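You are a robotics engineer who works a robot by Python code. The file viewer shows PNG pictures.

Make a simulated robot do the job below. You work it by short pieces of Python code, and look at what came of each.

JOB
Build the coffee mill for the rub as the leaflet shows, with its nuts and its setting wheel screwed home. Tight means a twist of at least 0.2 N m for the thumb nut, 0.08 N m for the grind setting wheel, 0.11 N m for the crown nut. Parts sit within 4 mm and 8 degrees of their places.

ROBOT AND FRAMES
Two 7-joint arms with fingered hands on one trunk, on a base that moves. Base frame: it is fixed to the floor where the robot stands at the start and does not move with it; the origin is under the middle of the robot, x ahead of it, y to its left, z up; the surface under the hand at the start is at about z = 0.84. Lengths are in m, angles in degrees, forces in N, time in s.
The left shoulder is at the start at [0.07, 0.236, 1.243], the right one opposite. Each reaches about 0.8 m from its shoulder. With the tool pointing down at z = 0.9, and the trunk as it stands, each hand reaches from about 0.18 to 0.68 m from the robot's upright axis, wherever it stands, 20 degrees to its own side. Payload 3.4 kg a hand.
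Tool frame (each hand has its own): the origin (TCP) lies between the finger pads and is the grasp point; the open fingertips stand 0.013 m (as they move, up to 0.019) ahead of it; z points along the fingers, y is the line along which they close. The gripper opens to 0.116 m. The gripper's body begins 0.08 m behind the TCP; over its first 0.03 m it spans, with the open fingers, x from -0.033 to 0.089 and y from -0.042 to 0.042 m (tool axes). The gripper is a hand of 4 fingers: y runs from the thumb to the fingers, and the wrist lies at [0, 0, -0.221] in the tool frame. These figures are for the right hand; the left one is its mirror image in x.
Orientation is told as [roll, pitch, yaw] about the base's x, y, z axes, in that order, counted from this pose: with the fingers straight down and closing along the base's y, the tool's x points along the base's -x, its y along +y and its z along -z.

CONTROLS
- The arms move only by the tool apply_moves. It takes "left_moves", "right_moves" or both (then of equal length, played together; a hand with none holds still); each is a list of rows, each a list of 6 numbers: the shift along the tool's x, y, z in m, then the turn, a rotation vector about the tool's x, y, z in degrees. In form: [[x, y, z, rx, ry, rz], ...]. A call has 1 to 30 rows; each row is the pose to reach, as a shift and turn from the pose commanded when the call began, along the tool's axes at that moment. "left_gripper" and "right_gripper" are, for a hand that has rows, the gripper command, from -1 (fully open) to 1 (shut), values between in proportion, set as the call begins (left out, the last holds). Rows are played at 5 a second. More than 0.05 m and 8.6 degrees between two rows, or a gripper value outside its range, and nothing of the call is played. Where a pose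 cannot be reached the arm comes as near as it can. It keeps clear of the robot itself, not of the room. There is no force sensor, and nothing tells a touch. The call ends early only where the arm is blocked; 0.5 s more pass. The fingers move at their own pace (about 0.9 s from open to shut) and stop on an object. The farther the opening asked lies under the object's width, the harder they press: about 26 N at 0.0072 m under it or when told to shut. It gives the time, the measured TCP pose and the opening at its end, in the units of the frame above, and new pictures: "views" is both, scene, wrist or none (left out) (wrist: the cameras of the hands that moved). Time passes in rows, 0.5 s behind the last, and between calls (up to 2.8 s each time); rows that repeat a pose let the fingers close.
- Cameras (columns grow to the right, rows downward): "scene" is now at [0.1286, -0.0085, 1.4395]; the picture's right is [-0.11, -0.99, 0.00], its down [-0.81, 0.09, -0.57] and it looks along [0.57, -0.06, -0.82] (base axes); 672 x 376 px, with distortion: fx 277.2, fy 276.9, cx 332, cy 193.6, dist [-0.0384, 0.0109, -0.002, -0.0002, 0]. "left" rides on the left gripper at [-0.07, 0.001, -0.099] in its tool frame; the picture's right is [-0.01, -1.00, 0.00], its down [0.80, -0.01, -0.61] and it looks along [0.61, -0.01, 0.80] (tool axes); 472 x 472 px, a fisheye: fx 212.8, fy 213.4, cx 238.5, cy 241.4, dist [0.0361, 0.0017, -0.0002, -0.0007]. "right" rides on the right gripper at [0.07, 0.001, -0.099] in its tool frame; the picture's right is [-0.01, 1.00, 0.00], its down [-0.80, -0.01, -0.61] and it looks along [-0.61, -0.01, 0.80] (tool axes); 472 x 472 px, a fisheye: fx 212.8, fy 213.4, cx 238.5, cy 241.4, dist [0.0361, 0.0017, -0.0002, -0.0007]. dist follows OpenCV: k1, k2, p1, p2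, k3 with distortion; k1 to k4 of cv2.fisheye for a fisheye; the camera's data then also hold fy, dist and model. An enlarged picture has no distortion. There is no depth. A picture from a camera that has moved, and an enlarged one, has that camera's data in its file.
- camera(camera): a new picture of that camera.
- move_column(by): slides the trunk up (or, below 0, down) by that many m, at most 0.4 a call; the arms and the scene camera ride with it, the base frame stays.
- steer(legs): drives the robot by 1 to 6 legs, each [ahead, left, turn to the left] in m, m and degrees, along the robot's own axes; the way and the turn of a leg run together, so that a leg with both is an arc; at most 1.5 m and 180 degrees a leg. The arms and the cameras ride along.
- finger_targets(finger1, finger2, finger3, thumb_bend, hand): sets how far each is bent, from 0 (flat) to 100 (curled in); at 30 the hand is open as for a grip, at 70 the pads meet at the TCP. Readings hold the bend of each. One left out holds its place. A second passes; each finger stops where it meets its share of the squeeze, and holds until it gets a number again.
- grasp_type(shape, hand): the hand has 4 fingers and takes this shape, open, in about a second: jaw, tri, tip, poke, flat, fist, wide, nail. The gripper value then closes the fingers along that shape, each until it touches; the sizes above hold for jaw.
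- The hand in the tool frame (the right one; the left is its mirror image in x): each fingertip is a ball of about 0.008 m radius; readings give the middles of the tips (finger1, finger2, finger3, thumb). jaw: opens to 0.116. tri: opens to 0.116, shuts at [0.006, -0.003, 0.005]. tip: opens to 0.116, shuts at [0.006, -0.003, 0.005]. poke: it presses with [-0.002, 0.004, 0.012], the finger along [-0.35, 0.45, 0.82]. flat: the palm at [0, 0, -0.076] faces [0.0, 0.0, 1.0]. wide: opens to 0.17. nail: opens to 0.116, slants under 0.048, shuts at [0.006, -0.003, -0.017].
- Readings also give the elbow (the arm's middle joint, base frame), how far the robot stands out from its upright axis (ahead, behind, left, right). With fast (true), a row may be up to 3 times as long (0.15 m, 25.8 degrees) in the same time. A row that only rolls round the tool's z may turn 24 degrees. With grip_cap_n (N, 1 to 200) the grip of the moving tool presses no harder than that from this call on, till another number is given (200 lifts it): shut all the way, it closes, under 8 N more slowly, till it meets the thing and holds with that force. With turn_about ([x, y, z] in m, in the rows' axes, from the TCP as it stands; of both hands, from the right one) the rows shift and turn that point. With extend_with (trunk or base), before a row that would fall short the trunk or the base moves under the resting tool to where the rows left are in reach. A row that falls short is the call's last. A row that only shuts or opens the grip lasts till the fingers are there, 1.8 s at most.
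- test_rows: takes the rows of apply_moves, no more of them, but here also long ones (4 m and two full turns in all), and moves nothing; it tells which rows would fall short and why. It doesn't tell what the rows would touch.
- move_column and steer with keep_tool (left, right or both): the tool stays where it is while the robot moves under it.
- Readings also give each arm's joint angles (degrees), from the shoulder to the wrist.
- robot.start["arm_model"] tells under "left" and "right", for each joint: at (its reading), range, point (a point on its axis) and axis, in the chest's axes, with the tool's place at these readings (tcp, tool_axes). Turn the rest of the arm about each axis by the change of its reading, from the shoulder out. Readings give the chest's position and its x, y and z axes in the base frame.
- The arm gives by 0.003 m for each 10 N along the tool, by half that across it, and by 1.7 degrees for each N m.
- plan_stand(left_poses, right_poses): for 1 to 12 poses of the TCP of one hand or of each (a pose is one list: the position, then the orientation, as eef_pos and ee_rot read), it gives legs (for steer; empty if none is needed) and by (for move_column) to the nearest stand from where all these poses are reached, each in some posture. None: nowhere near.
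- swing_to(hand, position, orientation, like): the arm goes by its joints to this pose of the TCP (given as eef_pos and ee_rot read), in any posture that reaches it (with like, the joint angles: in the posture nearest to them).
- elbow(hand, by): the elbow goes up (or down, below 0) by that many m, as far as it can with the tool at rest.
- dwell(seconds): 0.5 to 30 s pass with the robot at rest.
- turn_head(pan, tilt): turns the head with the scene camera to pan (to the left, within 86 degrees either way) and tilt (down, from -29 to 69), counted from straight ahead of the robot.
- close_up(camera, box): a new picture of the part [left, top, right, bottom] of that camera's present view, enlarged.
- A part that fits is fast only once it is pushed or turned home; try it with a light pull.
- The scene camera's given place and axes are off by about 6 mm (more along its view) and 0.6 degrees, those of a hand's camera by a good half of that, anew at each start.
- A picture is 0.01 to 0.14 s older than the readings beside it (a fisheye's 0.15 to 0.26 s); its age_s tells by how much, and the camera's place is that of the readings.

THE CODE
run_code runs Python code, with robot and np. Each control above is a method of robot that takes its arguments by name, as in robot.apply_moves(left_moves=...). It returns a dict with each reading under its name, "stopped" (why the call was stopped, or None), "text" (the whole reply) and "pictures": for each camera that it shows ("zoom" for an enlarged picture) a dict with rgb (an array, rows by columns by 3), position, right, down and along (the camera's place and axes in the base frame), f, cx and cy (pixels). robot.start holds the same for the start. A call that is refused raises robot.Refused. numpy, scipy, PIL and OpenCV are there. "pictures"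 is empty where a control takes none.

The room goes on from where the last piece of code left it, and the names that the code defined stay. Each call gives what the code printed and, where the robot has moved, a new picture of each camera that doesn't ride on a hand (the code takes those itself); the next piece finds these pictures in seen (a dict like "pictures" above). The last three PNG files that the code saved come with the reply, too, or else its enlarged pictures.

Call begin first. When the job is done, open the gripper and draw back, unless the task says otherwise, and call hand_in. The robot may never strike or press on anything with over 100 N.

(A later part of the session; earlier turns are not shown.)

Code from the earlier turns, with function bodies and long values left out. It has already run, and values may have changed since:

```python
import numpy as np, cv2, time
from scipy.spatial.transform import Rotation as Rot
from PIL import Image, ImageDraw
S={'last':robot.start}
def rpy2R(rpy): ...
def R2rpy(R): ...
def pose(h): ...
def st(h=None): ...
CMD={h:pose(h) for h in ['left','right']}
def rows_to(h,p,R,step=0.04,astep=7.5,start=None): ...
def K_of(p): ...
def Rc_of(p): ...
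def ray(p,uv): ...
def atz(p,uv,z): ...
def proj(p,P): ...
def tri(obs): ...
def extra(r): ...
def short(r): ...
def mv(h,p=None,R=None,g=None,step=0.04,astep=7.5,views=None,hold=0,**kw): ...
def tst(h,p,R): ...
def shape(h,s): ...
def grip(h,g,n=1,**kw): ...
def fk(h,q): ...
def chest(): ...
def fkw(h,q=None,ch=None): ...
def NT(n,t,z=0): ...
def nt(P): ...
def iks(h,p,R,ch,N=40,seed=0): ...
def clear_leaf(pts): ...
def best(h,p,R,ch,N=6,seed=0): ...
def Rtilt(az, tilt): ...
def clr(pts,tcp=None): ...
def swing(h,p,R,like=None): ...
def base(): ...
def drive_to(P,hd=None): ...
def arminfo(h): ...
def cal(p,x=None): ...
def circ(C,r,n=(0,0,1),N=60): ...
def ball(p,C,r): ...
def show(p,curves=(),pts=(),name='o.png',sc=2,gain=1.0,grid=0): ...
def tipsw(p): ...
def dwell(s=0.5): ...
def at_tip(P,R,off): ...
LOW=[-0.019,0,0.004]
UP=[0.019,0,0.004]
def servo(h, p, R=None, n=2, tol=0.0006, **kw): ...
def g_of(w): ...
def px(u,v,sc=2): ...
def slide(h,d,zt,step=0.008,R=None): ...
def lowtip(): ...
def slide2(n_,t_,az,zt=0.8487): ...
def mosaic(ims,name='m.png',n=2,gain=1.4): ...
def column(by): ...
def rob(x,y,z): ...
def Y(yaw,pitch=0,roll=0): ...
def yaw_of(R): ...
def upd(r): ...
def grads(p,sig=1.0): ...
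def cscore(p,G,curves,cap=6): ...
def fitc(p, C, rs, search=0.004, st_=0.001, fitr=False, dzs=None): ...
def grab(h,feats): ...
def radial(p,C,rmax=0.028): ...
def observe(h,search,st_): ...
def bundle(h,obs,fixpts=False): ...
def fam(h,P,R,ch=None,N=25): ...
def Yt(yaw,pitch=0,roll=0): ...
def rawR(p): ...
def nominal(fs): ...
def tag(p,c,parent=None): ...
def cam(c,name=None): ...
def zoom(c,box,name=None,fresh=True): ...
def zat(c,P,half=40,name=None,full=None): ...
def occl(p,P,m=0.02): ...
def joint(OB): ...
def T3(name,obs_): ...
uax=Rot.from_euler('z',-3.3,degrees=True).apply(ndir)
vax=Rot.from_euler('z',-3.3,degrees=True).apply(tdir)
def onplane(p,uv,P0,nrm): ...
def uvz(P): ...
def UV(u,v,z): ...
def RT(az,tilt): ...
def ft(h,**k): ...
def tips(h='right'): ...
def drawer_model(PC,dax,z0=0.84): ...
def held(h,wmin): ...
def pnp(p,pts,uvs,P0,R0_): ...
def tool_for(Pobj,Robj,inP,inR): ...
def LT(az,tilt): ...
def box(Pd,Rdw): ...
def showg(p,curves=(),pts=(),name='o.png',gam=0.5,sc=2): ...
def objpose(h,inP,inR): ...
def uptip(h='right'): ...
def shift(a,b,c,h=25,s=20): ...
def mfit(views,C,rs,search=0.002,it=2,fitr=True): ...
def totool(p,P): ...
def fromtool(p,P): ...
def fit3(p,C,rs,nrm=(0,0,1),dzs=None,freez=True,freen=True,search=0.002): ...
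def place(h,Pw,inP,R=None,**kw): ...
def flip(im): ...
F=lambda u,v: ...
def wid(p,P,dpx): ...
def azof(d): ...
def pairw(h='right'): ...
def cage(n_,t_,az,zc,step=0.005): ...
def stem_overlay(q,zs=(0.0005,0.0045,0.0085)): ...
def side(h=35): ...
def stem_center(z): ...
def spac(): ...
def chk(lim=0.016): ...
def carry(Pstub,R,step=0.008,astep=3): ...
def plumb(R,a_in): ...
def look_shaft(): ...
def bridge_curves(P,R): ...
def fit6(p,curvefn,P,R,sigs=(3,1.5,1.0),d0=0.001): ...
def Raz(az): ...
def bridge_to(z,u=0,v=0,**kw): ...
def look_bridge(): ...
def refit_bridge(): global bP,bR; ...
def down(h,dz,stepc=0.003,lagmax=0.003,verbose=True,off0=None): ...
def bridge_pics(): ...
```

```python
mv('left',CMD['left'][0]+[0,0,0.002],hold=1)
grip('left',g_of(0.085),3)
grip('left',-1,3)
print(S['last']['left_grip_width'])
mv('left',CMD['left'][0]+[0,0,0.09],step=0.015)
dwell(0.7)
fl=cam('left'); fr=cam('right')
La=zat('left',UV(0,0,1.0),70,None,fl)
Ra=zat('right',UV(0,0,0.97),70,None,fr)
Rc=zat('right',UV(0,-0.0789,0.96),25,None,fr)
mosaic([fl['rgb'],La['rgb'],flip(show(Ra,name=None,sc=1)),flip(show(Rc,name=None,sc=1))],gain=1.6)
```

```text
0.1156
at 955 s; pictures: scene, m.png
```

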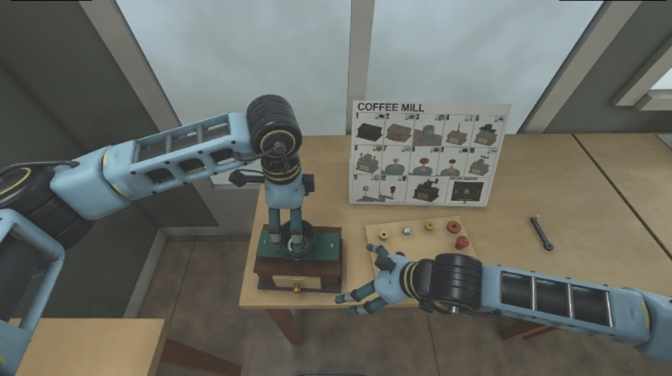

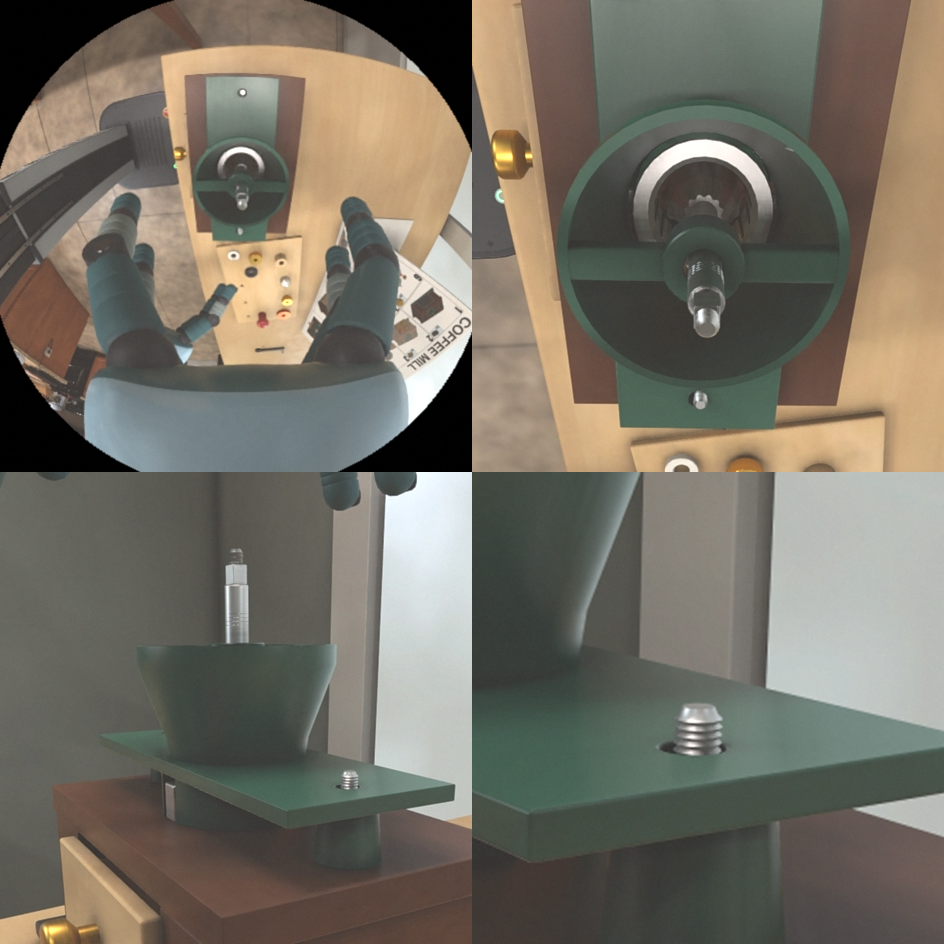

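```python
a=zoom('scene',[345,112,435,163]); b=zoom('scene',[420,115,510,166]); c=zoom('scene',[345,150,435,207]); d=zoom('scene',[410,150,505,207])
print(a['rgb'].shape,c['rgb'].shape)
mosaic([a['rgb'],b['rgb'],c['rgb'],d['rgb']],gain=1.3)
import os
print([f for f in os.listdir('.') if f.endswith('.png')], os.getcwd())
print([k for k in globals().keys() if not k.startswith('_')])
```

```text
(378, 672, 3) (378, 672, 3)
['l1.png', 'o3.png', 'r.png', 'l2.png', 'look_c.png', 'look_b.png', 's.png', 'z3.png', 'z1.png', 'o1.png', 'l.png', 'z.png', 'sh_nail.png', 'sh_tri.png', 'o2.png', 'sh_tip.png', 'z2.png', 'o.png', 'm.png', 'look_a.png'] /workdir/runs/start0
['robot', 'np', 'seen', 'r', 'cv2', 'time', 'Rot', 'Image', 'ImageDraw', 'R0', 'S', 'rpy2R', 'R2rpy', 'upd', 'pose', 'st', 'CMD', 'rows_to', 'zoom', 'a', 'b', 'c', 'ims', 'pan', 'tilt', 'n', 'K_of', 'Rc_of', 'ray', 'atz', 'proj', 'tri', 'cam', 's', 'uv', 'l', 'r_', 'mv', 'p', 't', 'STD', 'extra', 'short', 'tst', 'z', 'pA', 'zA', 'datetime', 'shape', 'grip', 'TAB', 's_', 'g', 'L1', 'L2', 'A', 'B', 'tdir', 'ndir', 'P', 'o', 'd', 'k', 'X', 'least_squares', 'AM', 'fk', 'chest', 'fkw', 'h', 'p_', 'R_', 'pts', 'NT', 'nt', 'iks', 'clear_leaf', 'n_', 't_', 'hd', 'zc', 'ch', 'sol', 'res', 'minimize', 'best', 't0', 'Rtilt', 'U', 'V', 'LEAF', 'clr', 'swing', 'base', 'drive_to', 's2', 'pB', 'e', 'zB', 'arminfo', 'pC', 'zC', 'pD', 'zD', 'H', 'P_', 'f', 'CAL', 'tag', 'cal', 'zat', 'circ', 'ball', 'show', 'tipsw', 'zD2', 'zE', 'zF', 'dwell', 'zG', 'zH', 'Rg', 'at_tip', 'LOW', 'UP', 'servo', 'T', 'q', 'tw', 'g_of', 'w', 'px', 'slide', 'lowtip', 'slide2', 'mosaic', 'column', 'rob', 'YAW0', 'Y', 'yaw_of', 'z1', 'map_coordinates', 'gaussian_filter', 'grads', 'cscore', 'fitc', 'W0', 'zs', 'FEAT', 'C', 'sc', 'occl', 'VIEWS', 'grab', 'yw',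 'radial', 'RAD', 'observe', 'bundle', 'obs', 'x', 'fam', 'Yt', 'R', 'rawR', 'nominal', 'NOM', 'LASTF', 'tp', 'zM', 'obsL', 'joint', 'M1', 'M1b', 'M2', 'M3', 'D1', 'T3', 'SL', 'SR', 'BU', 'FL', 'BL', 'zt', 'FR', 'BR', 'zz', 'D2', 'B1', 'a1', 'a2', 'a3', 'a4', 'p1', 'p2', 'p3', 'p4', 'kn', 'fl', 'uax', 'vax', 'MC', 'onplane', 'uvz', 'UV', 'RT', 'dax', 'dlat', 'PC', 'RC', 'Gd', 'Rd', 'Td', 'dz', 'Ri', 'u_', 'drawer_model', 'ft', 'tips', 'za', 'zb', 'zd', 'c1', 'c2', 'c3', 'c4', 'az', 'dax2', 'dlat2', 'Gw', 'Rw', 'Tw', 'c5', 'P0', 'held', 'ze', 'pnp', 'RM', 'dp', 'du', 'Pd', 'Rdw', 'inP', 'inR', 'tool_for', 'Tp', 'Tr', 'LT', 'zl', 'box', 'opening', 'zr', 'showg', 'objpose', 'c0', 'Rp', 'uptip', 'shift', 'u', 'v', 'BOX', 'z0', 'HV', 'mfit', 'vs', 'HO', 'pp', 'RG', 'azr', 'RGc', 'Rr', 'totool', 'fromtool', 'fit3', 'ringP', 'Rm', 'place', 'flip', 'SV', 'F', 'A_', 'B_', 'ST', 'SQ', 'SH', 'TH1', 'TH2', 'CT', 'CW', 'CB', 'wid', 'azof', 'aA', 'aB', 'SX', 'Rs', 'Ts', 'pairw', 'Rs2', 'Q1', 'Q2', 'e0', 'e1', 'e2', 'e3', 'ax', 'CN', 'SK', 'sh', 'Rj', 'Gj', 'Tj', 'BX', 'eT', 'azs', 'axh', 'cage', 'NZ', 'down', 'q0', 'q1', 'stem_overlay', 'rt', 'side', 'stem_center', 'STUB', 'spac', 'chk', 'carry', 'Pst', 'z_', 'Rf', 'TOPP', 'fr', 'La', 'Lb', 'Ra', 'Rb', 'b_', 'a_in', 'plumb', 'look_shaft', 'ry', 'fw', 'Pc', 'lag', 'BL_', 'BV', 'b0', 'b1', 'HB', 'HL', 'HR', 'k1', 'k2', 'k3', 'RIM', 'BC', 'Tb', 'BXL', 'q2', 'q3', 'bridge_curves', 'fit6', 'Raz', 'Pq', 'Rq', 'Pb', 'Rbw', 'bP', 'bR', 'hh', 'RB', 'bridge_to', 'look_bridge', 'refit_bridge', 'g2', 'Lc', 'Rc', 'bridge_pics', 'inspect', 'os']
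at 955 s; pictures: m.png
```

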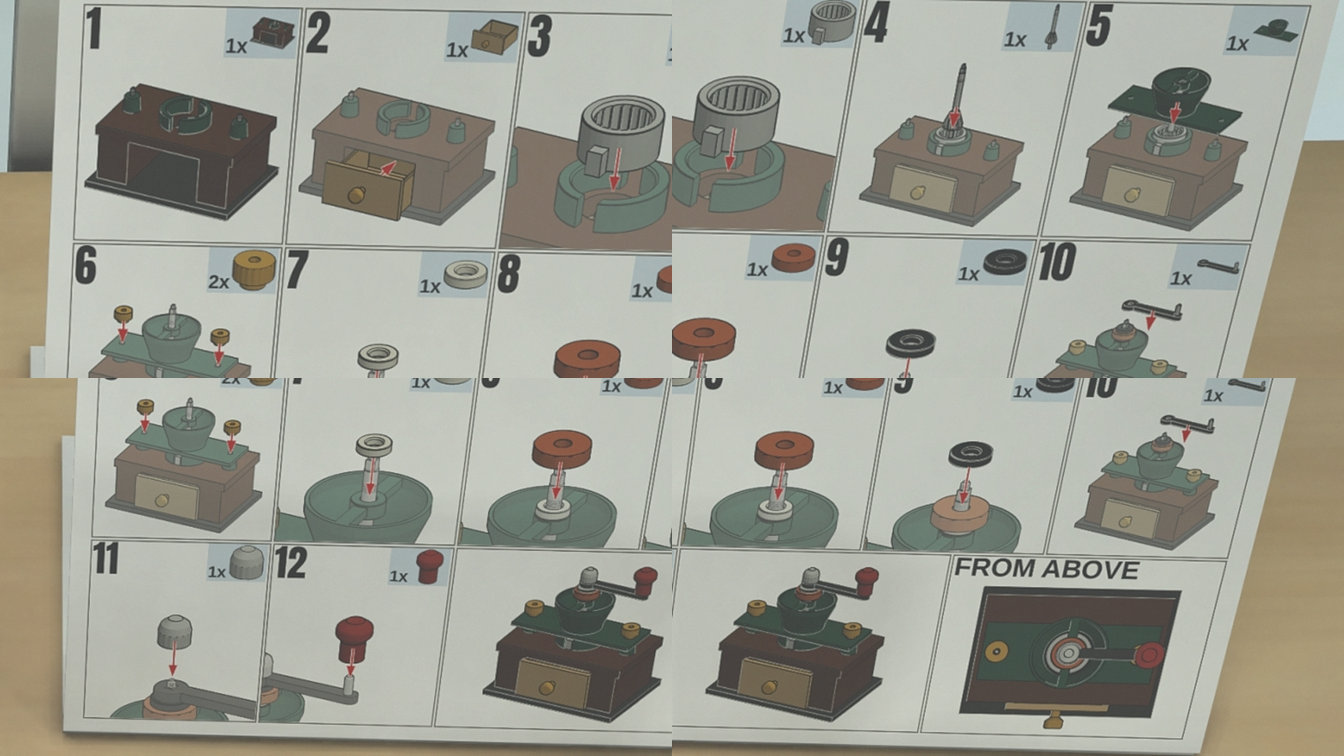

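```python
SRr=UV(0,-0.0789,0.9605); SLl=UV(0,0.0789,0.9605)
print(nt(SRr),nt(SLl))
for name,P,off in [('nutA',NT(0.491,0.1085,0.862),UP),('nutB',NT(0.5697,-0.0368,0.862),UP),('studR',SRr+[0,0,0.008],UP),('studL',SLl+[0,0,0.008],UP)]:
    for yw in ([90,180,270] if name!='studL' else [45,135]) + ([225,315] if name=='studR' else []):
        R=Y(yw); f_=fam('right',at_tip(P,R,off),R,N=10)
        f_=[x for x in f_ if x[1][2]<0 and x[1][4]<0]
        print(name,yw,[(x[0],x[1].tolist()) for x in f_[:2]])
```

```text
[0.4658 0.239  0.9605] [0.4749 0.3966 0.9605]
nutA 90 [(43, [67.0, 28.0, -104.0, 83.0, -109.0, 64.0, 62.0]), (40, [53.0, 29.0, -84.0, 83.0, -121.0, 75.0, 56.0])]
nutA 180 [(45, [58.0, 34.0, -93.0, 90.0, -118.0, 70.0, -30.0]), (45, [59.0, 34.0, -94.0, 90.0, -117.0, 70.0, -29.0])]
nutA 270 [(47, [61.0, 35.0, -95.0, 86.0, -114.0, 68.0, -124.0]), (33, [40.0, 32.0, -65.0, 86.0, -131.0, 82.0, -133.0])]
nutB 90 [(45, [56.0, 35.0, -79.0, 62.0, -111.0, 70.0, 28.0]), (40, [71.0, 34.0, -107.0, 62.0, -92.0, 59.0, 30.0])]
nutB 180 [(47, [67.0, 41.0, -100.0, 69.0, -98.0, 61.0, -59.0]), (41, [47.0, 39.0, -65.0, 69.0, -119.0, 74.0, -63.0])]
nutB 270 [(52, [65.0, 39.0, -95.0, 61.0, -98.0, 62.0, -155.0]), (41, [48.0, 36.0, -64.0, 61.0, -119.0, 74.0, -160.0])]
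studR 90 [(31, [70.0, 13.0, -91.0, 87.0, -110.0, 84.0, 75.0]), (7, [110.0, -8.0, -140.0, 87.0, -56.0, 43.0, 70.0])]
studR 180 [(33, [72.0, 18.0, -95.0, 95.0, -108.0, 82.0, -11.0]), (26, [63.0, 18.0, -85.0, 95.0, -116.0, 89.0, -14.0])]
studR 270 [(40, [79.0, 19.0, -102.0, 93.0, -101.0, 75.0, -104.0]), (26, [63.0, 20.0, -83.0, 93.0, -116.0, 89.0, -108.0])]
studR 225 [(23, [58.0, 19.0, -79.0, 96.0, -120.0, 92.0, -63.0]), (19, [54.0, 18.0, -74.0, 96.0, -124.0, 96.0, -65.0])]
studR 315 [(39, [84.0, 16.0, -108.0, 89.0, -95.0, 71.0, -151.0]), (12, [106.0, 3.0, -135.0, 89.0, -68.0, 48.0, -154.0])]
studL 45 []
studL 135 []
at 955 s; pictures: none, as the robot has not moved
```

```python
mv('left',NT(0.46,0.34,1.11))
mv('left',NT(0.40,0.44,1.11),Y(120,15))
mv('right',NT(0.40,0.13,1.03),Y(70,-25))
mv('right',NT(0.46,0.06,1.03),Y(110,0))
drive_to(NT(0.04,0.28,0),-11)
column(1.29-chest()[0][2])
arminfo('left'); arminfo('right')
for name,P,off,yws in [('nutA',NT(0.491,0.1085,0.862),UP,[90,180,270]),('nutB',NT(0.5697,-0.0368,0.862),UP,[90,180]),('studR',SRr+[0,0,0.008],UP,[225,315]),('studRlow',SRr+[0,0,0.008],LOW,[45,135]),('studL',SLl+[0,0,0.008],UP,[45,135])]:
    for yw in yws:
        R=Y(yw); f_=fam('right',at_tip(P,R,off),R,N=10)
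        f_=[x for x in f_ if x[1][2]<0 and x[1][4]<0]
        print(name,yw,[(x[0],x[1].tolist()) for x in f_[:2]])
```

```text
base [0.1378, 0.2474, -11.1] [0.0397 0.2804 0.    ] None {}
tcp [0.3561 0.5349 1.0642] wrist [0.3149 0.5794 1.2782] elbow [0.1017 0.7968 1.2624] clr 0.637 [62.9, 77.0, -65.1, 139.5, -95.5, 78.3, 91.5]
tcp [0.4862 0.1746 0.9834] wrist [0.4825 0.1745 1.2046] elbow [ 0.3575 -0.1031  1.2195] clr 0.323 [66.1, 51.9, -78.8, 114.0, -106.5, 88.7, 40.5]
nutA 90 [(41, [70.0, 53.0, -102.0, 103.0, -110.0, 66.0, 65.0]), (34, [39.0, 51.0, -65.0, 103.0, -123.0, 81.0, 58.0])]
nutA 180 [(36, [55.0, 59.0, -87.0, 108.0, -116.0, 71.0, -27.0]), (32, [28.0, 54.0, -53.0, 108.0, -127.0, 83.0, -35.0])]
nutA 270 [(40, [65.0, 60.0, -97.0, 104.0, -111.0, 66.0, -120.0])]
nutB 90 [(49, [59.0, 62.0, -85.0, 82.0, -102.0, 66.0, 32.0]), (11, [17.0, 28.0, -2.0, 82.0, -153.0, 98.0, 8.0])]
nutB 180 [(50, [57.0, 67.0, -84.0, 86.0, -102.0, 65.0, -59.0]), (43, [38.0, 64.0, -59.0, 86.0, -110.0, 72.0, -61.0])]
studR 225 [(29, [79.0, 44.0, -97.0, 115.0, -103.0, 81.0, -52.0]), (24, [63.0, 43.0, -79.0, 115.0, -111.0, 91.0, -55.0])]
studR 315 [(35, [93.0, 40.0, -111.0, 109.0, -94.0, 72.0, -145.0]), (33, [78.0, 42.0, -93.0, 109.0, -103.0, 82.0, -147.0])]
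studRlow 45 [(12, [45.0, 38.0, -59.0, 115.0, -122.0, 103.0, 119.0])]
studRlow 135 [(35, [83.0, 42.0, -100.0, 109.0, -100.0, 78.0, 34.0]), (27, [68.0, 42.0, -83.0, 109.0, -108.0, 88.0, 31.0])]
studL 45 [(21, [66.0, 3.0, -76.0, 74.0, -117.0, 94.0, 122.0]), (17, [105.0, -6.0, -129.0, 74.0, -61.0, 58.0, 121.0])]
studL 135 [(21, [100.0, -2.0, -120.0, 80.0, -73.0, 63.0, 40.0]), (12, [55.0, 1.0, -66.0, 80.0, -129.0, 103.0, 32.0])]
at 966 s; pictures: scene
```

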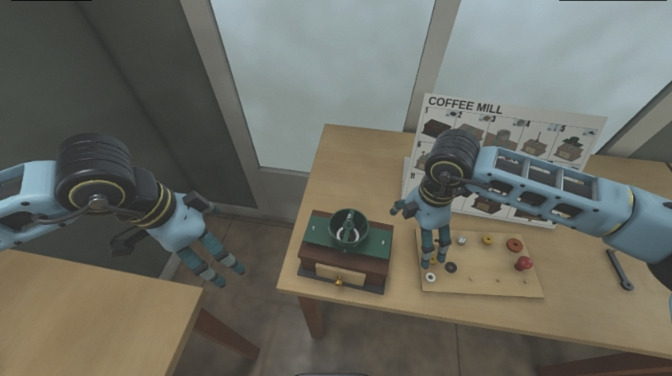

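```python
NA=NT(0.491,0.1085,0.8654)
Rn=Y(115)
mv('right',at_tip(NA+[0,0,0.10],Rn,UP),Rn,g=g_of(0.040))
mv('right',at_tip(NA+[0,0,0.03],Rn,UP),Rn)
servo('right',at_tip(NA+[0,0,0.03],Rn,UP)); dwell(0.7)
fr=cam('right'); q=zat('right',NA,36,None,fr)
C,rs,sc=fitc(q,NA,[0.0035,0.0126],0.004,0.001,True); print(nt(C),rs,sc,radial(q,C))
tips('right')
mosaic([fr['rgb'],show(q,[circ(C,rs[0]),circ(C,rs[1])],name=None,sc=1)])
```

```text
[0.491  0.1084 0.8654] [0.0035 0.0126] 1.3249930759241222 [(np.float64(0.0037), np.float64(1.38)), (np.float64(0.0126), np.float64(1.49)), (np.float64(0.0144), np.float64(0.24)), (np.float64(0.016), np.float64(0.24))]
right w 0.0397 [56.0, 56.0, 56.0, 56.0] [[0.0188, 0.0278, 0.0047], [-0.0191, 0.0278, 0.0055], [-0.0201, -0.0273, 0.0039], [0.0198, -0.0278, 0.0053]]
at 972 s; pictures: scene, m.png
```

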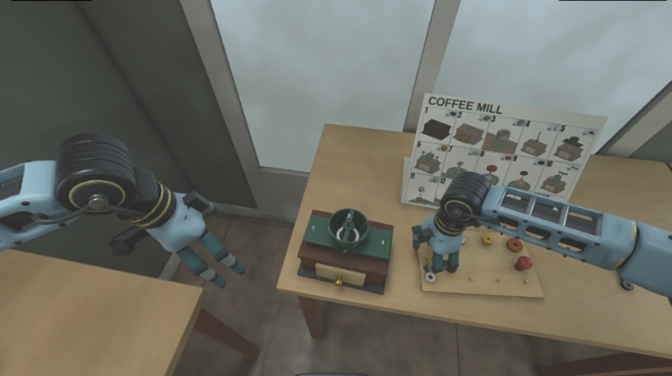

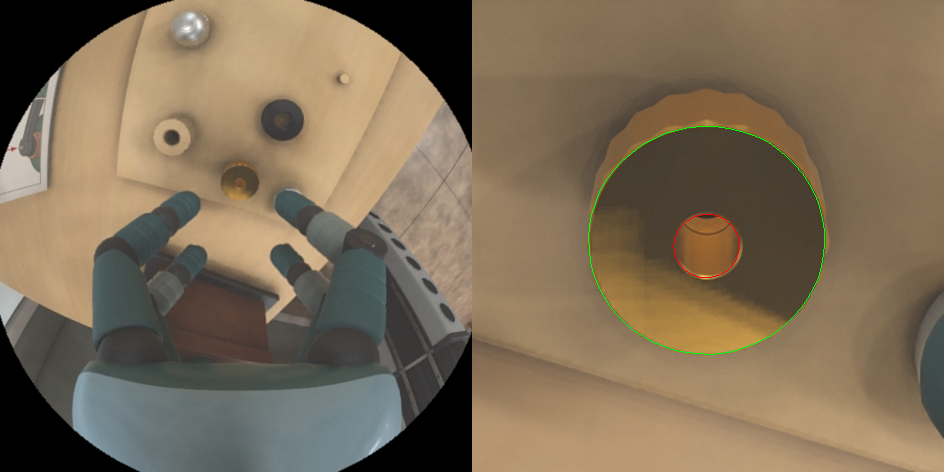

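```python
UPn=np.array([0.019,0,0.005])
G=np.array([C[0],C[1],0.8612])
mv('right',CMD['right'][0]-[0,0,0.02],g=g_of(0.036))
print(place('right',G,UPn,Rn,step=0.006)); dwell(0.7)
q=zat('right',C,50)
C2,rs,sc=fitc(q,C,[0.0035,0.0126],0.002,0.001,True); print(nt(C2),rs,sc,'in tool',totool(q,C2))
tips('right')
s=zat('scene',C,25)
mosaic([show(q,[circ(C2,rs[1])]+[ball(q,t_,0.008) for t_ in tipsw(q)],name=None,sc=1),np.array(Image.fromarray(s['rgb']).resize((839,472)))[:,183:655]])
```

```text
[-0.0017  0.0011  0.0008]
[0.4909 0.1082 0.8654] [0.0035 0.0126] 1.2212423905338323 in tool [ 0.0201 -0.0009  0.0009]
right w 0.0356 [58.0, 58.0, 58.0, 58.0] [[0.0186, 0.0268, 0.0038], [-0.0191, 0.0262, 0.0059], [-0.019, -0.0261, 0.0039], [0.019, -0.0262, 0.0051]]
at 977 s; pictures: scene, m.png
```

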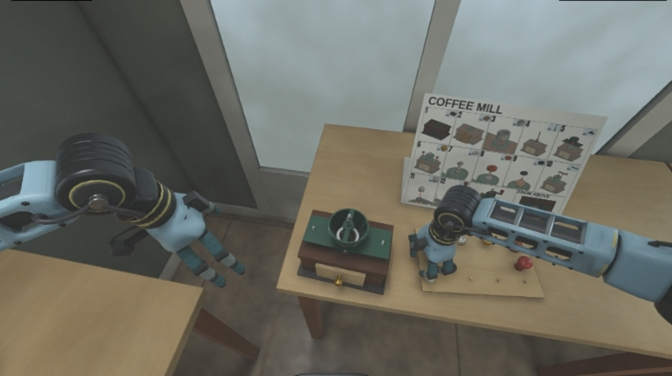

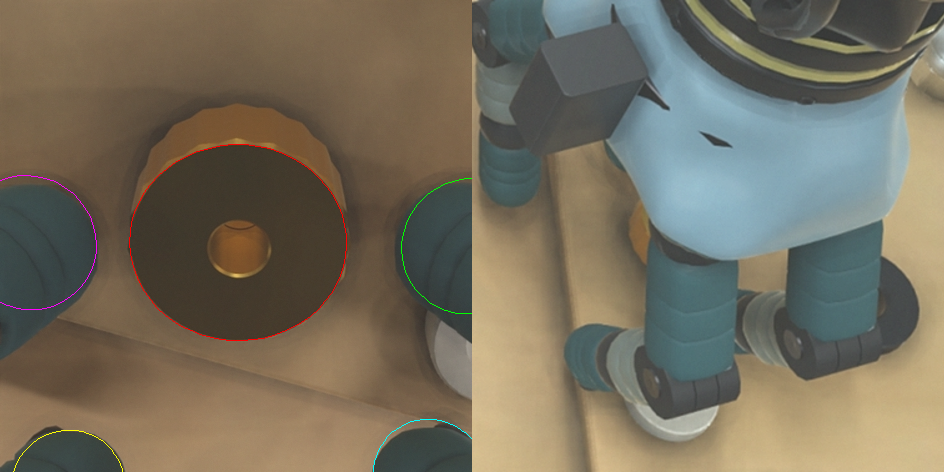

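```python
def nudge(h,dtool=None,dw=None,hold=2):
    d=CMD[h][1]@np.array(dtool) if dtool is not None else np.array(dw)
    mv(h,CMD[h][0]+d,hold=hold); dwell(0.7)
def seepart(h,C,rs,half=50,search=0.002,fitr=False):
    q=zat(h,C,half); C2,r_,sc=fitc(q,C,rs,search,0.001,fitr); return q,C2,r_,sc
def align(h,C,rs,inP,n=3,tol=0.0005,gain=0.7):
    for k in range(n+1):
        q,C2,r_,sc=seepart(h,C,rs); e=totool(q,C2)-inP
        print('  in tool',totool(q,C2),round(sc,2))
        if np.abs(e).max()<tol or k==n: break
        nudge(h,e*gain)
    return q,C2
q,C2=align('right',C,[0.0035,0.0126],np.array([0.019,0,0.0005]))
grip('right',1,8,grip_cap_n=12); dwell(0.7); tips('right')
q,C3,r_,sc=seepart('right',C2,[0.0035,0.0126]); print(totool(q,C3),nt(C3),sc)
show(q,[circ(C3,0.0126)]+[ball(q,t_,0.008) for t_ in tipsw(q)],gain=1.4);
```

```text
in tool [ 0.0201 -0.0009  0.0009] 1.32
  in tool [ 0.0201 -0.0009  0.0009] 1.25
  in tool [0.0192 0.0006 0.001 ] 1.26
  in tool [0.0183 0.0003 0.0005] 1.23
right w 0.0143 [62.0, 72.0, 71.0, 64.0] [[0.0193, 0.0197, 0.0039], [-0.0189, 0.0031, 0.0027], [-0.0193, -0.0075, 0.0028], [0.0188, -0.0151, 0.0041]]
[0.0184 0.0025 0.0004] [0.4889 0.1079 0.8654] 1.0303675301121662
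at 984 s; pictures: scene, o.png
```

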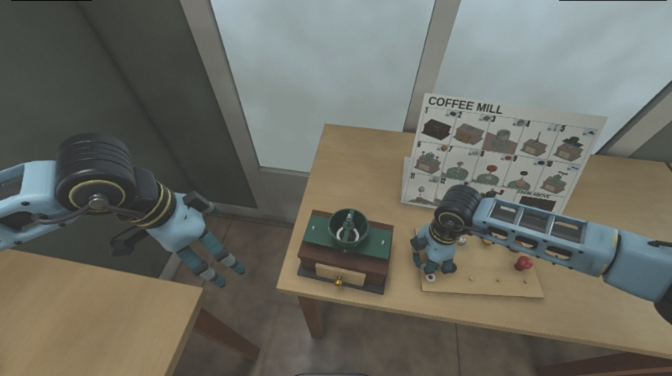

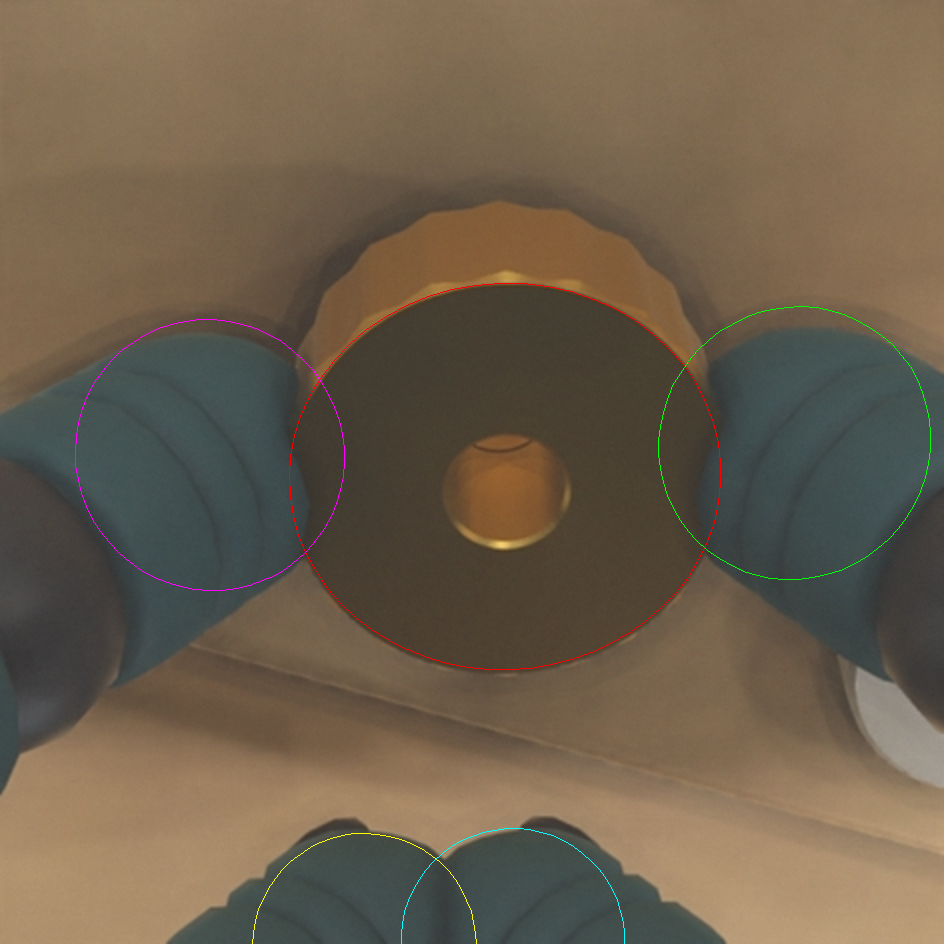

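```python
nP=totool(q,C3)
mv('right',CMD['right'][0]+[0,0,0.024],step=0.004); dwell(0.7); tips('right')
BXN=[int(x) for x in np.r_[proj(cam('right'),fromtool(cam('right'),nP))-50,proj(cam('right'),fromtool(cam('right'),nP))+50]]
q=zoom('right',BXN); c,n_,sc=fit3(q,fromtool(q,nP),[0.0037,0.0126]); print(totool(q,c),q['tcp'][1].T@n_,sc)
s=zat('scene',C,25)
mosaic([show(q,[circ(c,0.0126,n_),circ(c,0.0037,n_)],name=None,sc=1),np.array(Image.fromarray(s['rgb']).resize((839,472)))[:,183:655]])
```

```text
right w 0.0143 [62.0, 72.0, 71.0, 64.0] [[0.0193, 0.0197, 0.0039], [-0.0189, 0.0031, 0.0027], [-0.0193, -0.0075, 0.0028], [0.0188, -0.0151, 0.0041]]
[ 0.0186  0.0026 -0.0003] [ 0.0099  0.0229 -0.9997] 1.4776206747801206
at 987 s; pictures: scene, m.png
```

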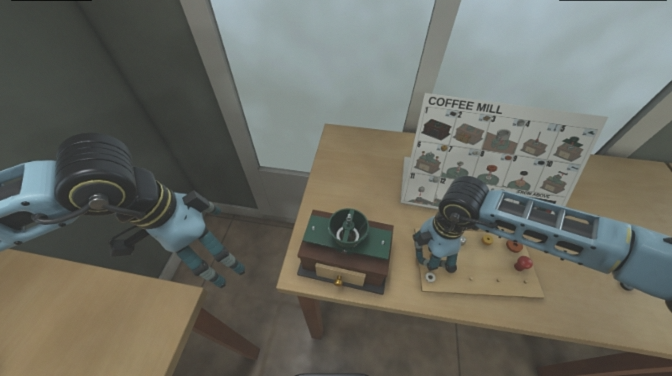

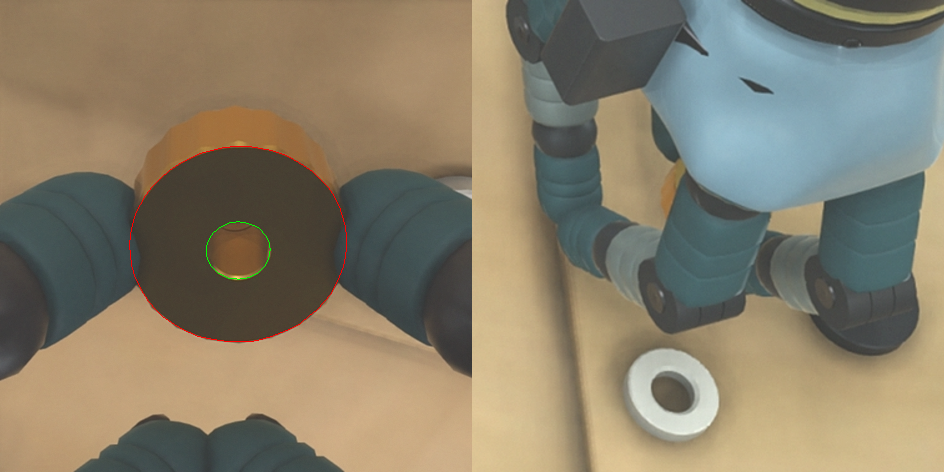

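```python
nP=totool(q,c); nA=q['tcp'][1].T@n_
for P,R in [(NT(0.34,0.44,1.0),Y(135,40)),(NT(0.36,0.40,0.97),Y(140,40)),(NT(0.355,0.37,0.965),Y(145,35)),(NT(0.355,0.35,0.96),Y(150,30))]:
    f_=fam('left',P,R,N=10); print(nt(P),nt(P+R@[-0.07,0,-0.099]),[(x[0],x[1].tolist()) for x in f_[:2]])
mv('right',at_tip(NT(0.48,0.09,0.93),Rn,nP),step=0.015)
mv('right',at_tip(NT(0.48,0.09,0.93),Y(190),nP),Y(190))
mv('right',at_tip(NT(0.48,0.09,0.93),Y(270),nP),Y(270))
print(pairw())
mv('right',at_tip(NT(0.48,0.11,1.015),Y(270),nP),step=0.02)
mv('right',at_tip(SRr+[0,0,0.055],Y(270),nP),step=0.02); dwell(0.7); arminfo('right'); print(pairw())
fr=cam('right'); q=zat('right',SRr,40,None,fr)
mosaic([fr['rgb'],show(q,[circ(SRr,0.002)],name=None,sc=1)])
```

```text
[0.34 0.44 1.  ] [0.2571 0.5229 1.0308] []
[0.36 0.4  0.97] [0.2702 0.4754 1.0008] []
[0.355 0.37  0.965] [0.2615 0.4355 1.0059] [(3, [94.0, 37.0, -130.0, 141.0, 22.0, -55.0, -5.0]), (3, [-20.0, 11.0, -32.0, 141.0, 6.0, -84.0, -101.0])]
[0.355 0.35  0.96 ] [0.2596 0.4051 1.0107] [(7, [107.0, 16.0, -136.0, 137.0, 32.0, -52.0, 15.0]), (7, [105.0, 19.0, -134.0, 137.0, -148.0, 54.0, -168.0])]
0.020499999999999997
tcp [0.4637 0.2186 1.0175] wrist [0.4616 0.2186 1.2399] elbow [ 0.3835 -0.076   1.2409] clr 0.36 [76.7, 45.6, -84.2, 116.5, -100.1, 90.7, -99.5]
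0.020499999999999997
at 997 s; pictures: scene, m.png
```

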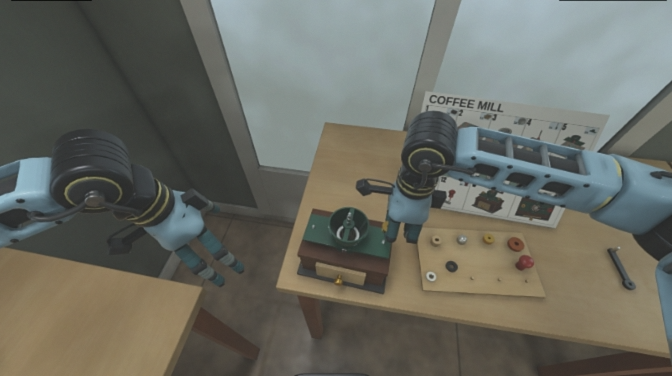

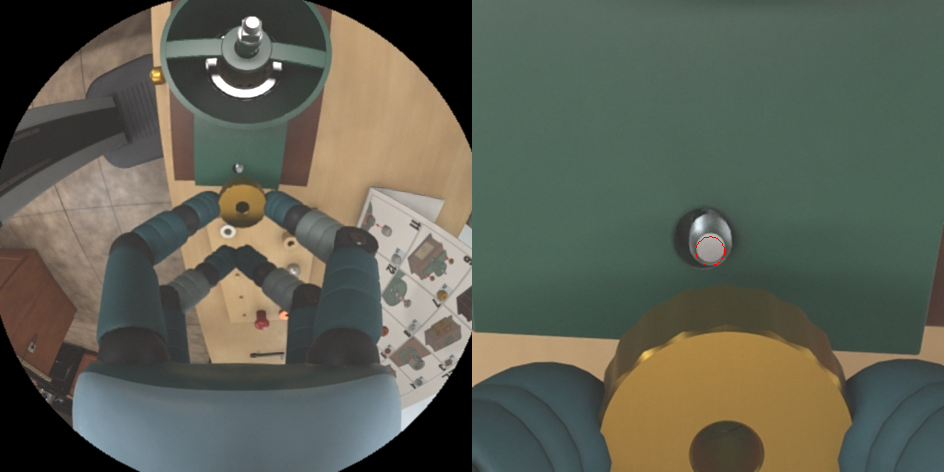

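```python
ch=chest(); ch2=(ch[0]+[0,0,0.05],ch[1])
for P,R in [(NT(0.36,0.40,0.97),Y(140,40)),(NT(0.355,0.37,0.96),Y(140,35)),(NT(0.37,0.40,0.96),Y(135,35)),(NT(0.35,0.35,0.955),Y(145,32))]:
    f_=fam('left',P,R,ch2,N=14); print(nt(P),nt(P+R@[-0.07,0,-0.099]),[(x[0],x[1].tolist()) for x in f_ if x[1][4]<0 and x[1][5]>0][:3])
for yw in (225,315):
    R=Y(yw); f_=fam('right',at_tip(SRr+[0,0,0.008],R,UP),R,ch2,N=10); print([(x[0],x[1].tolist()) for x in f_ if x[1][2]<0 and x[1][4]<0][:2])
```

```text
[0.36 0.4  0.97] [0.2702 0.4754 1.0008] [(5, [-24.0, 21.0, -22.0, 136.0, -159.0, 67.0, 70.0]), (5, [4.0, 52.0, -52.0, 136.0, -159.0, 54.0, 108.0])]
[0.355 0.37  0.96 ] [0.2676 0.4434 1.0009] []
[0.37 0.4  0.96] [0.2893 0.4807 1.0009] [(9, [-15.0, 23.0, -25.0, 131.0, -155.0, 73.0, 70.0])]
[0.35  0.35  0.955] [0.2584 0.4141 1.0019] []
[(32, [65.0, 42.0, -89.0, 111.0, -113.0, 83.0, -55.0]), (24, [52.0, 41.0, -74.0, 111.0, -120.0, 91.0, -59.0])]
[(39, [81.0, 40.0, -105.0, 105.0, -103.0, 72.0, -146.0]), (14, [37.0, 32.0, -53.0, 105.0, -131.0, 101.0, -161.0])]
at 997 s; pictures: none, as the robot has not moved
```

```python
column(0.04)
Pl=NT(0.365,0.435,0.972); Rl=Y(133,37)
tst('left',Pl+[0,0,0.03],Rl)
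mv('left',NT(0.36,0.48,1.03),Y(130,30))
try: mv('left',Pl,Rl)
except Exception as e: print(e)
arminfo('left')
place('right',SRr+[0,0,0.035],nP,Y(270)); dwell(0.7)
fl=cam('left'); L=zat('left',SRr+[0,0,0.02],30,None,fl)
fr=cam('right'); q=zoom('right',BXN,fresh=False); c,n_,sc=fit3(q,fromtool(q,nP),[0.0037,0.0126]); print(totool(q,c),q['tcp'][1].T@n_,sc,uvz(c))
mosaic([fl['rgb'],show(L,[circ(c,0.0126,n_),np.array([SRr,SRr+[0,0,0.04]])],name=None,sc=1),fr['rgb'],show(q,[circ(c,0.0126,n_),circ(SRr,0.002)],name=None,sc=1)])
```

```text
every row is in reach
left fingertips at the last pose, as now bent (base frame): [[0.432, 0.26, 0.988], [0.443, 0.232, 1.011], [0.566, 0.281, 1.01], [0.555, 0.309, 0.988]]
tcp [0.3677 0.4337 0.9741] wrist [0.2753 0.5318 1.1505] elbow [0.1109 0.777  1.2262] clr 0.585 [38.2, 66.8, -78.5, 135.4, -141.7, 43.2, 109.2]
[0.0186 0.0012 0.    ] [ 0.0215 -0.0099 -0.9997] 1.67680524240783 [-0.0026 -0.0788  0.9944]
at 1006 s; pictures: scene, m.png
```

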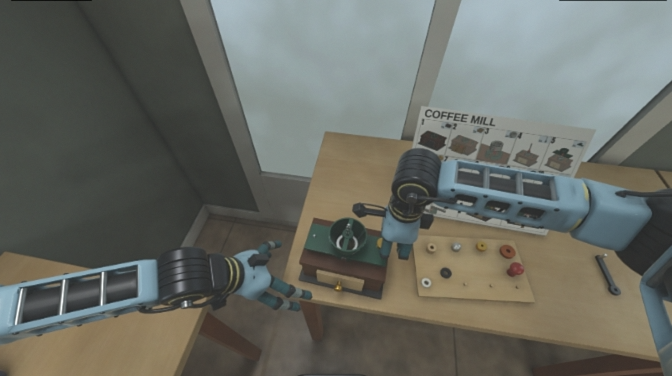

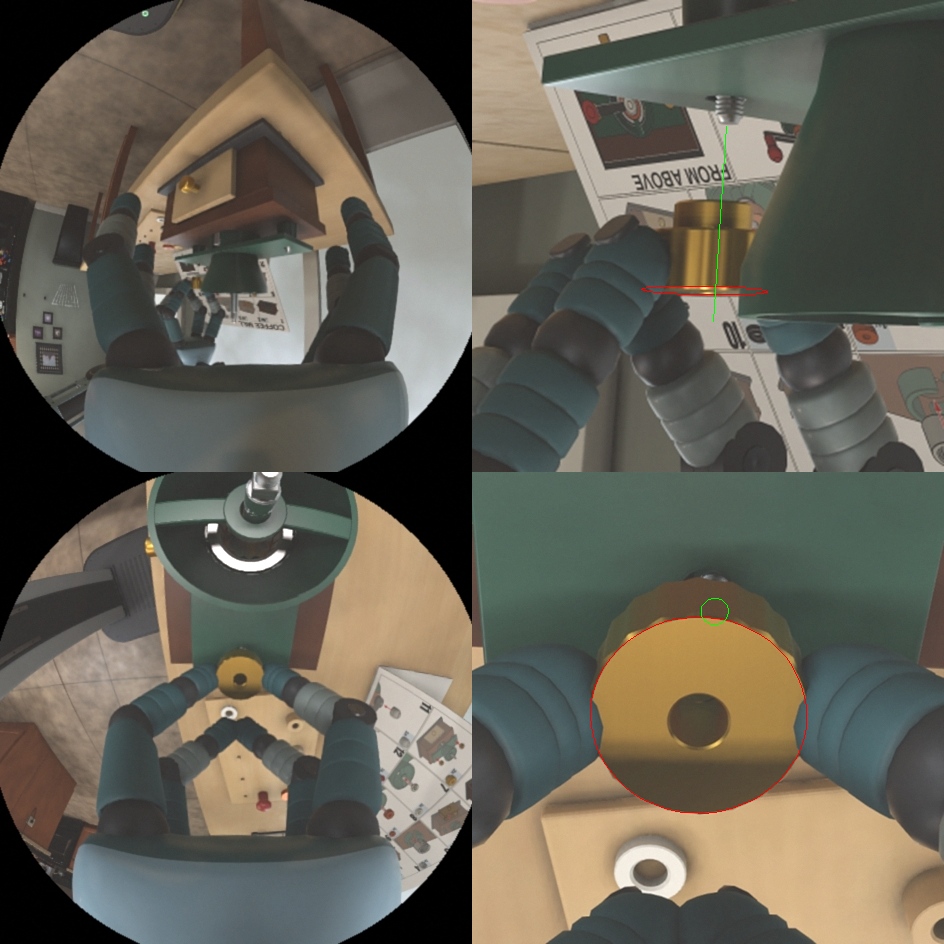

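```python
def nutfit(h='right',rs=[0.0037,0.0126]):
    global nP,nA
    q=zoom(h,BXN); c,n_,sc=fit3(q,fromtool(q,nP),rs); nP=totool(q,c); nA=q['tcp'][1].T@n_
    print('nut in tool',nP,'axis',np.round(n_,3),'sc',round(sc,2),'uvz',uvz(c),'pair',round(pairw(h),4)); return q,c,n_
def nutpics(St,q=None,c=None,n_=None,half=22):
    if q is None: q,c,n_=nutfit()
    L=zat('left',St+[0,0,0.008],half); fr=cam('right'); s=zat('scene',St+[0,0,0.02],35)
    mosaic([flip(show(L,[circ(c,0.0126,n_),np.array([St,St+[0,0,0.03]])],name=None,sc=1)),show(q,[circ(c,0.0126,n_)],name=None,sc=1),fr['rgb'],np.array(Image.fromarray(s['rgb']).resize((839,472)))[:,183:655]])
place('right',SRr+[0,0,0.030],nP,Y(305))
q,c,n_=nutfit()
place('right',SRr+[0,0,0.021],nP,Y(305),step=0.004); dwell(0.5)
nutpics(SRr)
```

```text
nut in tool [0.0185 0.0012 0.0001] axis [-0.017  0.021  1.   ] sc 1.26 uvz [-0.0016 -0.0792  0.9903] pair 0.0198
nut in tool [0.0185 0.0012 0.0001] axis [-0.015  0.023  1.   ] sc 1.3 uvz [-0.0003 -0.08    0.9813] pair 0.0198
at 1015 s; pictures: scene, m.png
```

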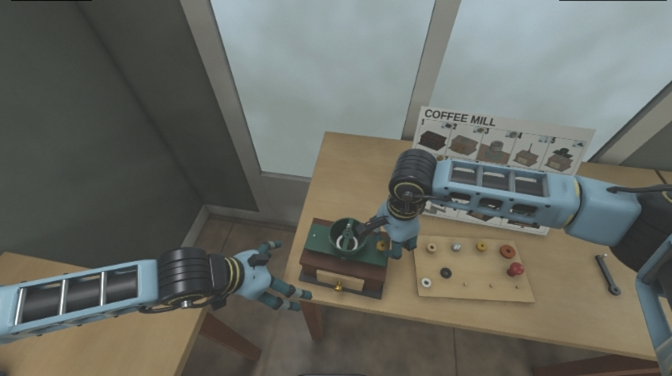

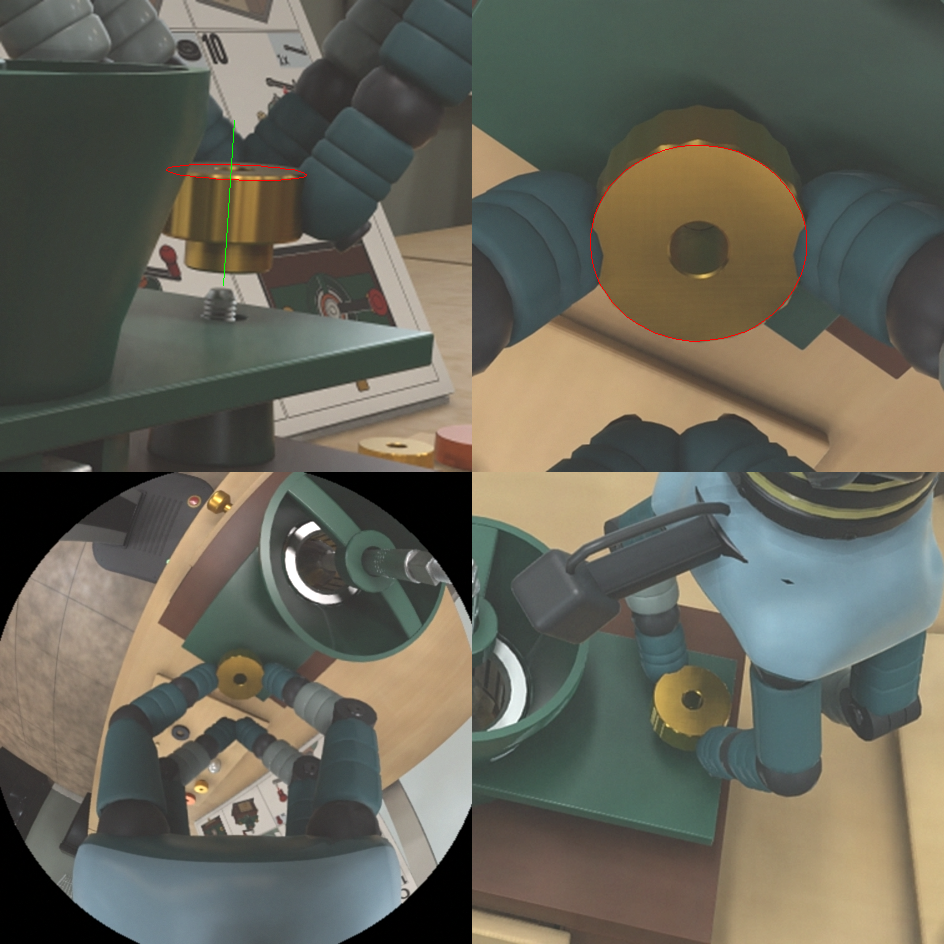

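```python
nudge('right',dw=0.0009*vax+0.0004*uax)
q,c,n_=nutfit()
lag=down('right',0.006,0.0015,0.0018)
dwell(0.5); nutpics(SRr)
```

```text
nut in tool [ 0.0186  0.0014 -0.0002] axis [0.002 0.021 1.   ] sc 1.28 uvz [-0.0002 -0.0798  0.9815] pair 0.0193
 z 0.9806 lag 0.4; z 0.9781 lag -0.6; z 0.9776 lag 0.4; z 0.9755 lag -0.2;
nut in tool [ 0.0187  0.0018 -0.0008] axis [-0.013 -0.     1.   ] sc 1.28 uvz [-0.001  -0.0783  0.9761] pair 0.0193
at 1020 s; pictures: scene, m.png
```

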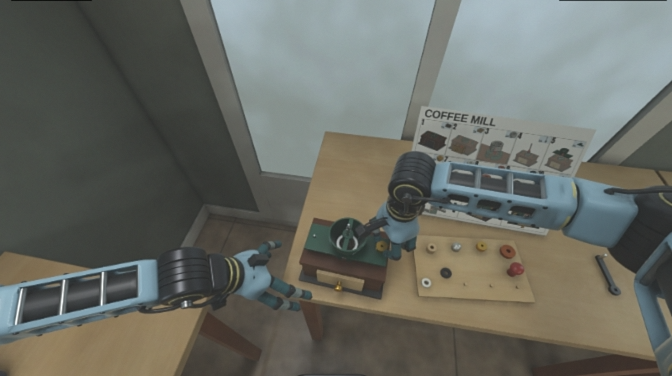

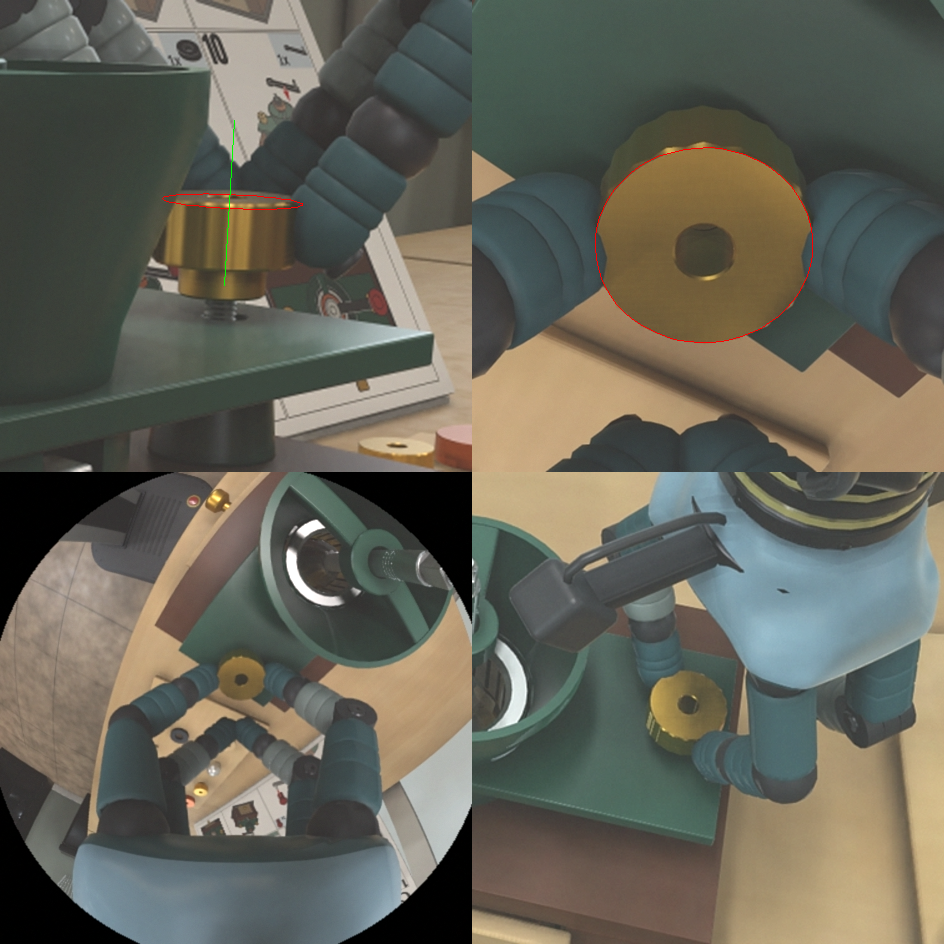

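```python
def twist(h,inP,ang,dz=0.,step=7.6,hold=1,g=None,shift_=None,**kw):
    # turn the tool by ang (deg, ccw seen from above) about the vertical through the tool point inP, sinking by dz
    p0,Rc=CMD[h]; Cc=p0+Rc@np.array(inP); n=int(max(1,np.ceil(abs(ang)/step))); rows=[]
    sh_=np.zeros(3) if shift_ is None else np.array(shift_)
    for k in range(1,n+1):
        Rz=Rot.from_euler('z',ang*k/n,degrees=True).as_matrix(); R=Rz@Rc; p=Cc-R@np.array(inP)+(sh_-np.array([0,0,dz]))*k/n
        rows.append(list(map(float,np.r_[Rc.T@(p-p0),Rot.from_matrix(Rc.T@R).as_rotvec(degrees=True)])))
    rows=(rows+[rows[-1]]*hold); assert len(rows)<=30
    a={h+'_moves':rows}
    if g is not None: a[h+'_gripper']=float(g)
    r=upd(robot.apply_moves(**a,**kw)); CMD[h]=(p,R)
    if r['stopped'] or short(r):
        print('STOPPED/SHORT',r['stopped'],extra(r)); CMD[h]=pose(h); raise RuntimeError('twist short')
    return r
twist('right',nP,-76,0.0012); dwell(0.7)
print('yaw',yaw_of(pose('right')[1]),'cmd-meas',CMD['right'][0]-pose('right')[0])
nutpics(SRr)
```

```text
yaw -131.04 cmd-meas [ 0.001  -0.0023 -0.0006]
nut in tool [ 0.0187  0.001  -0.001 ] axis [-0.003  0.     1.   ] sc 1.19 uvz [-0.0012 -0.0784  0.9768] pair 0.0205
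at 1024 s; pictures: scene, m.png
```

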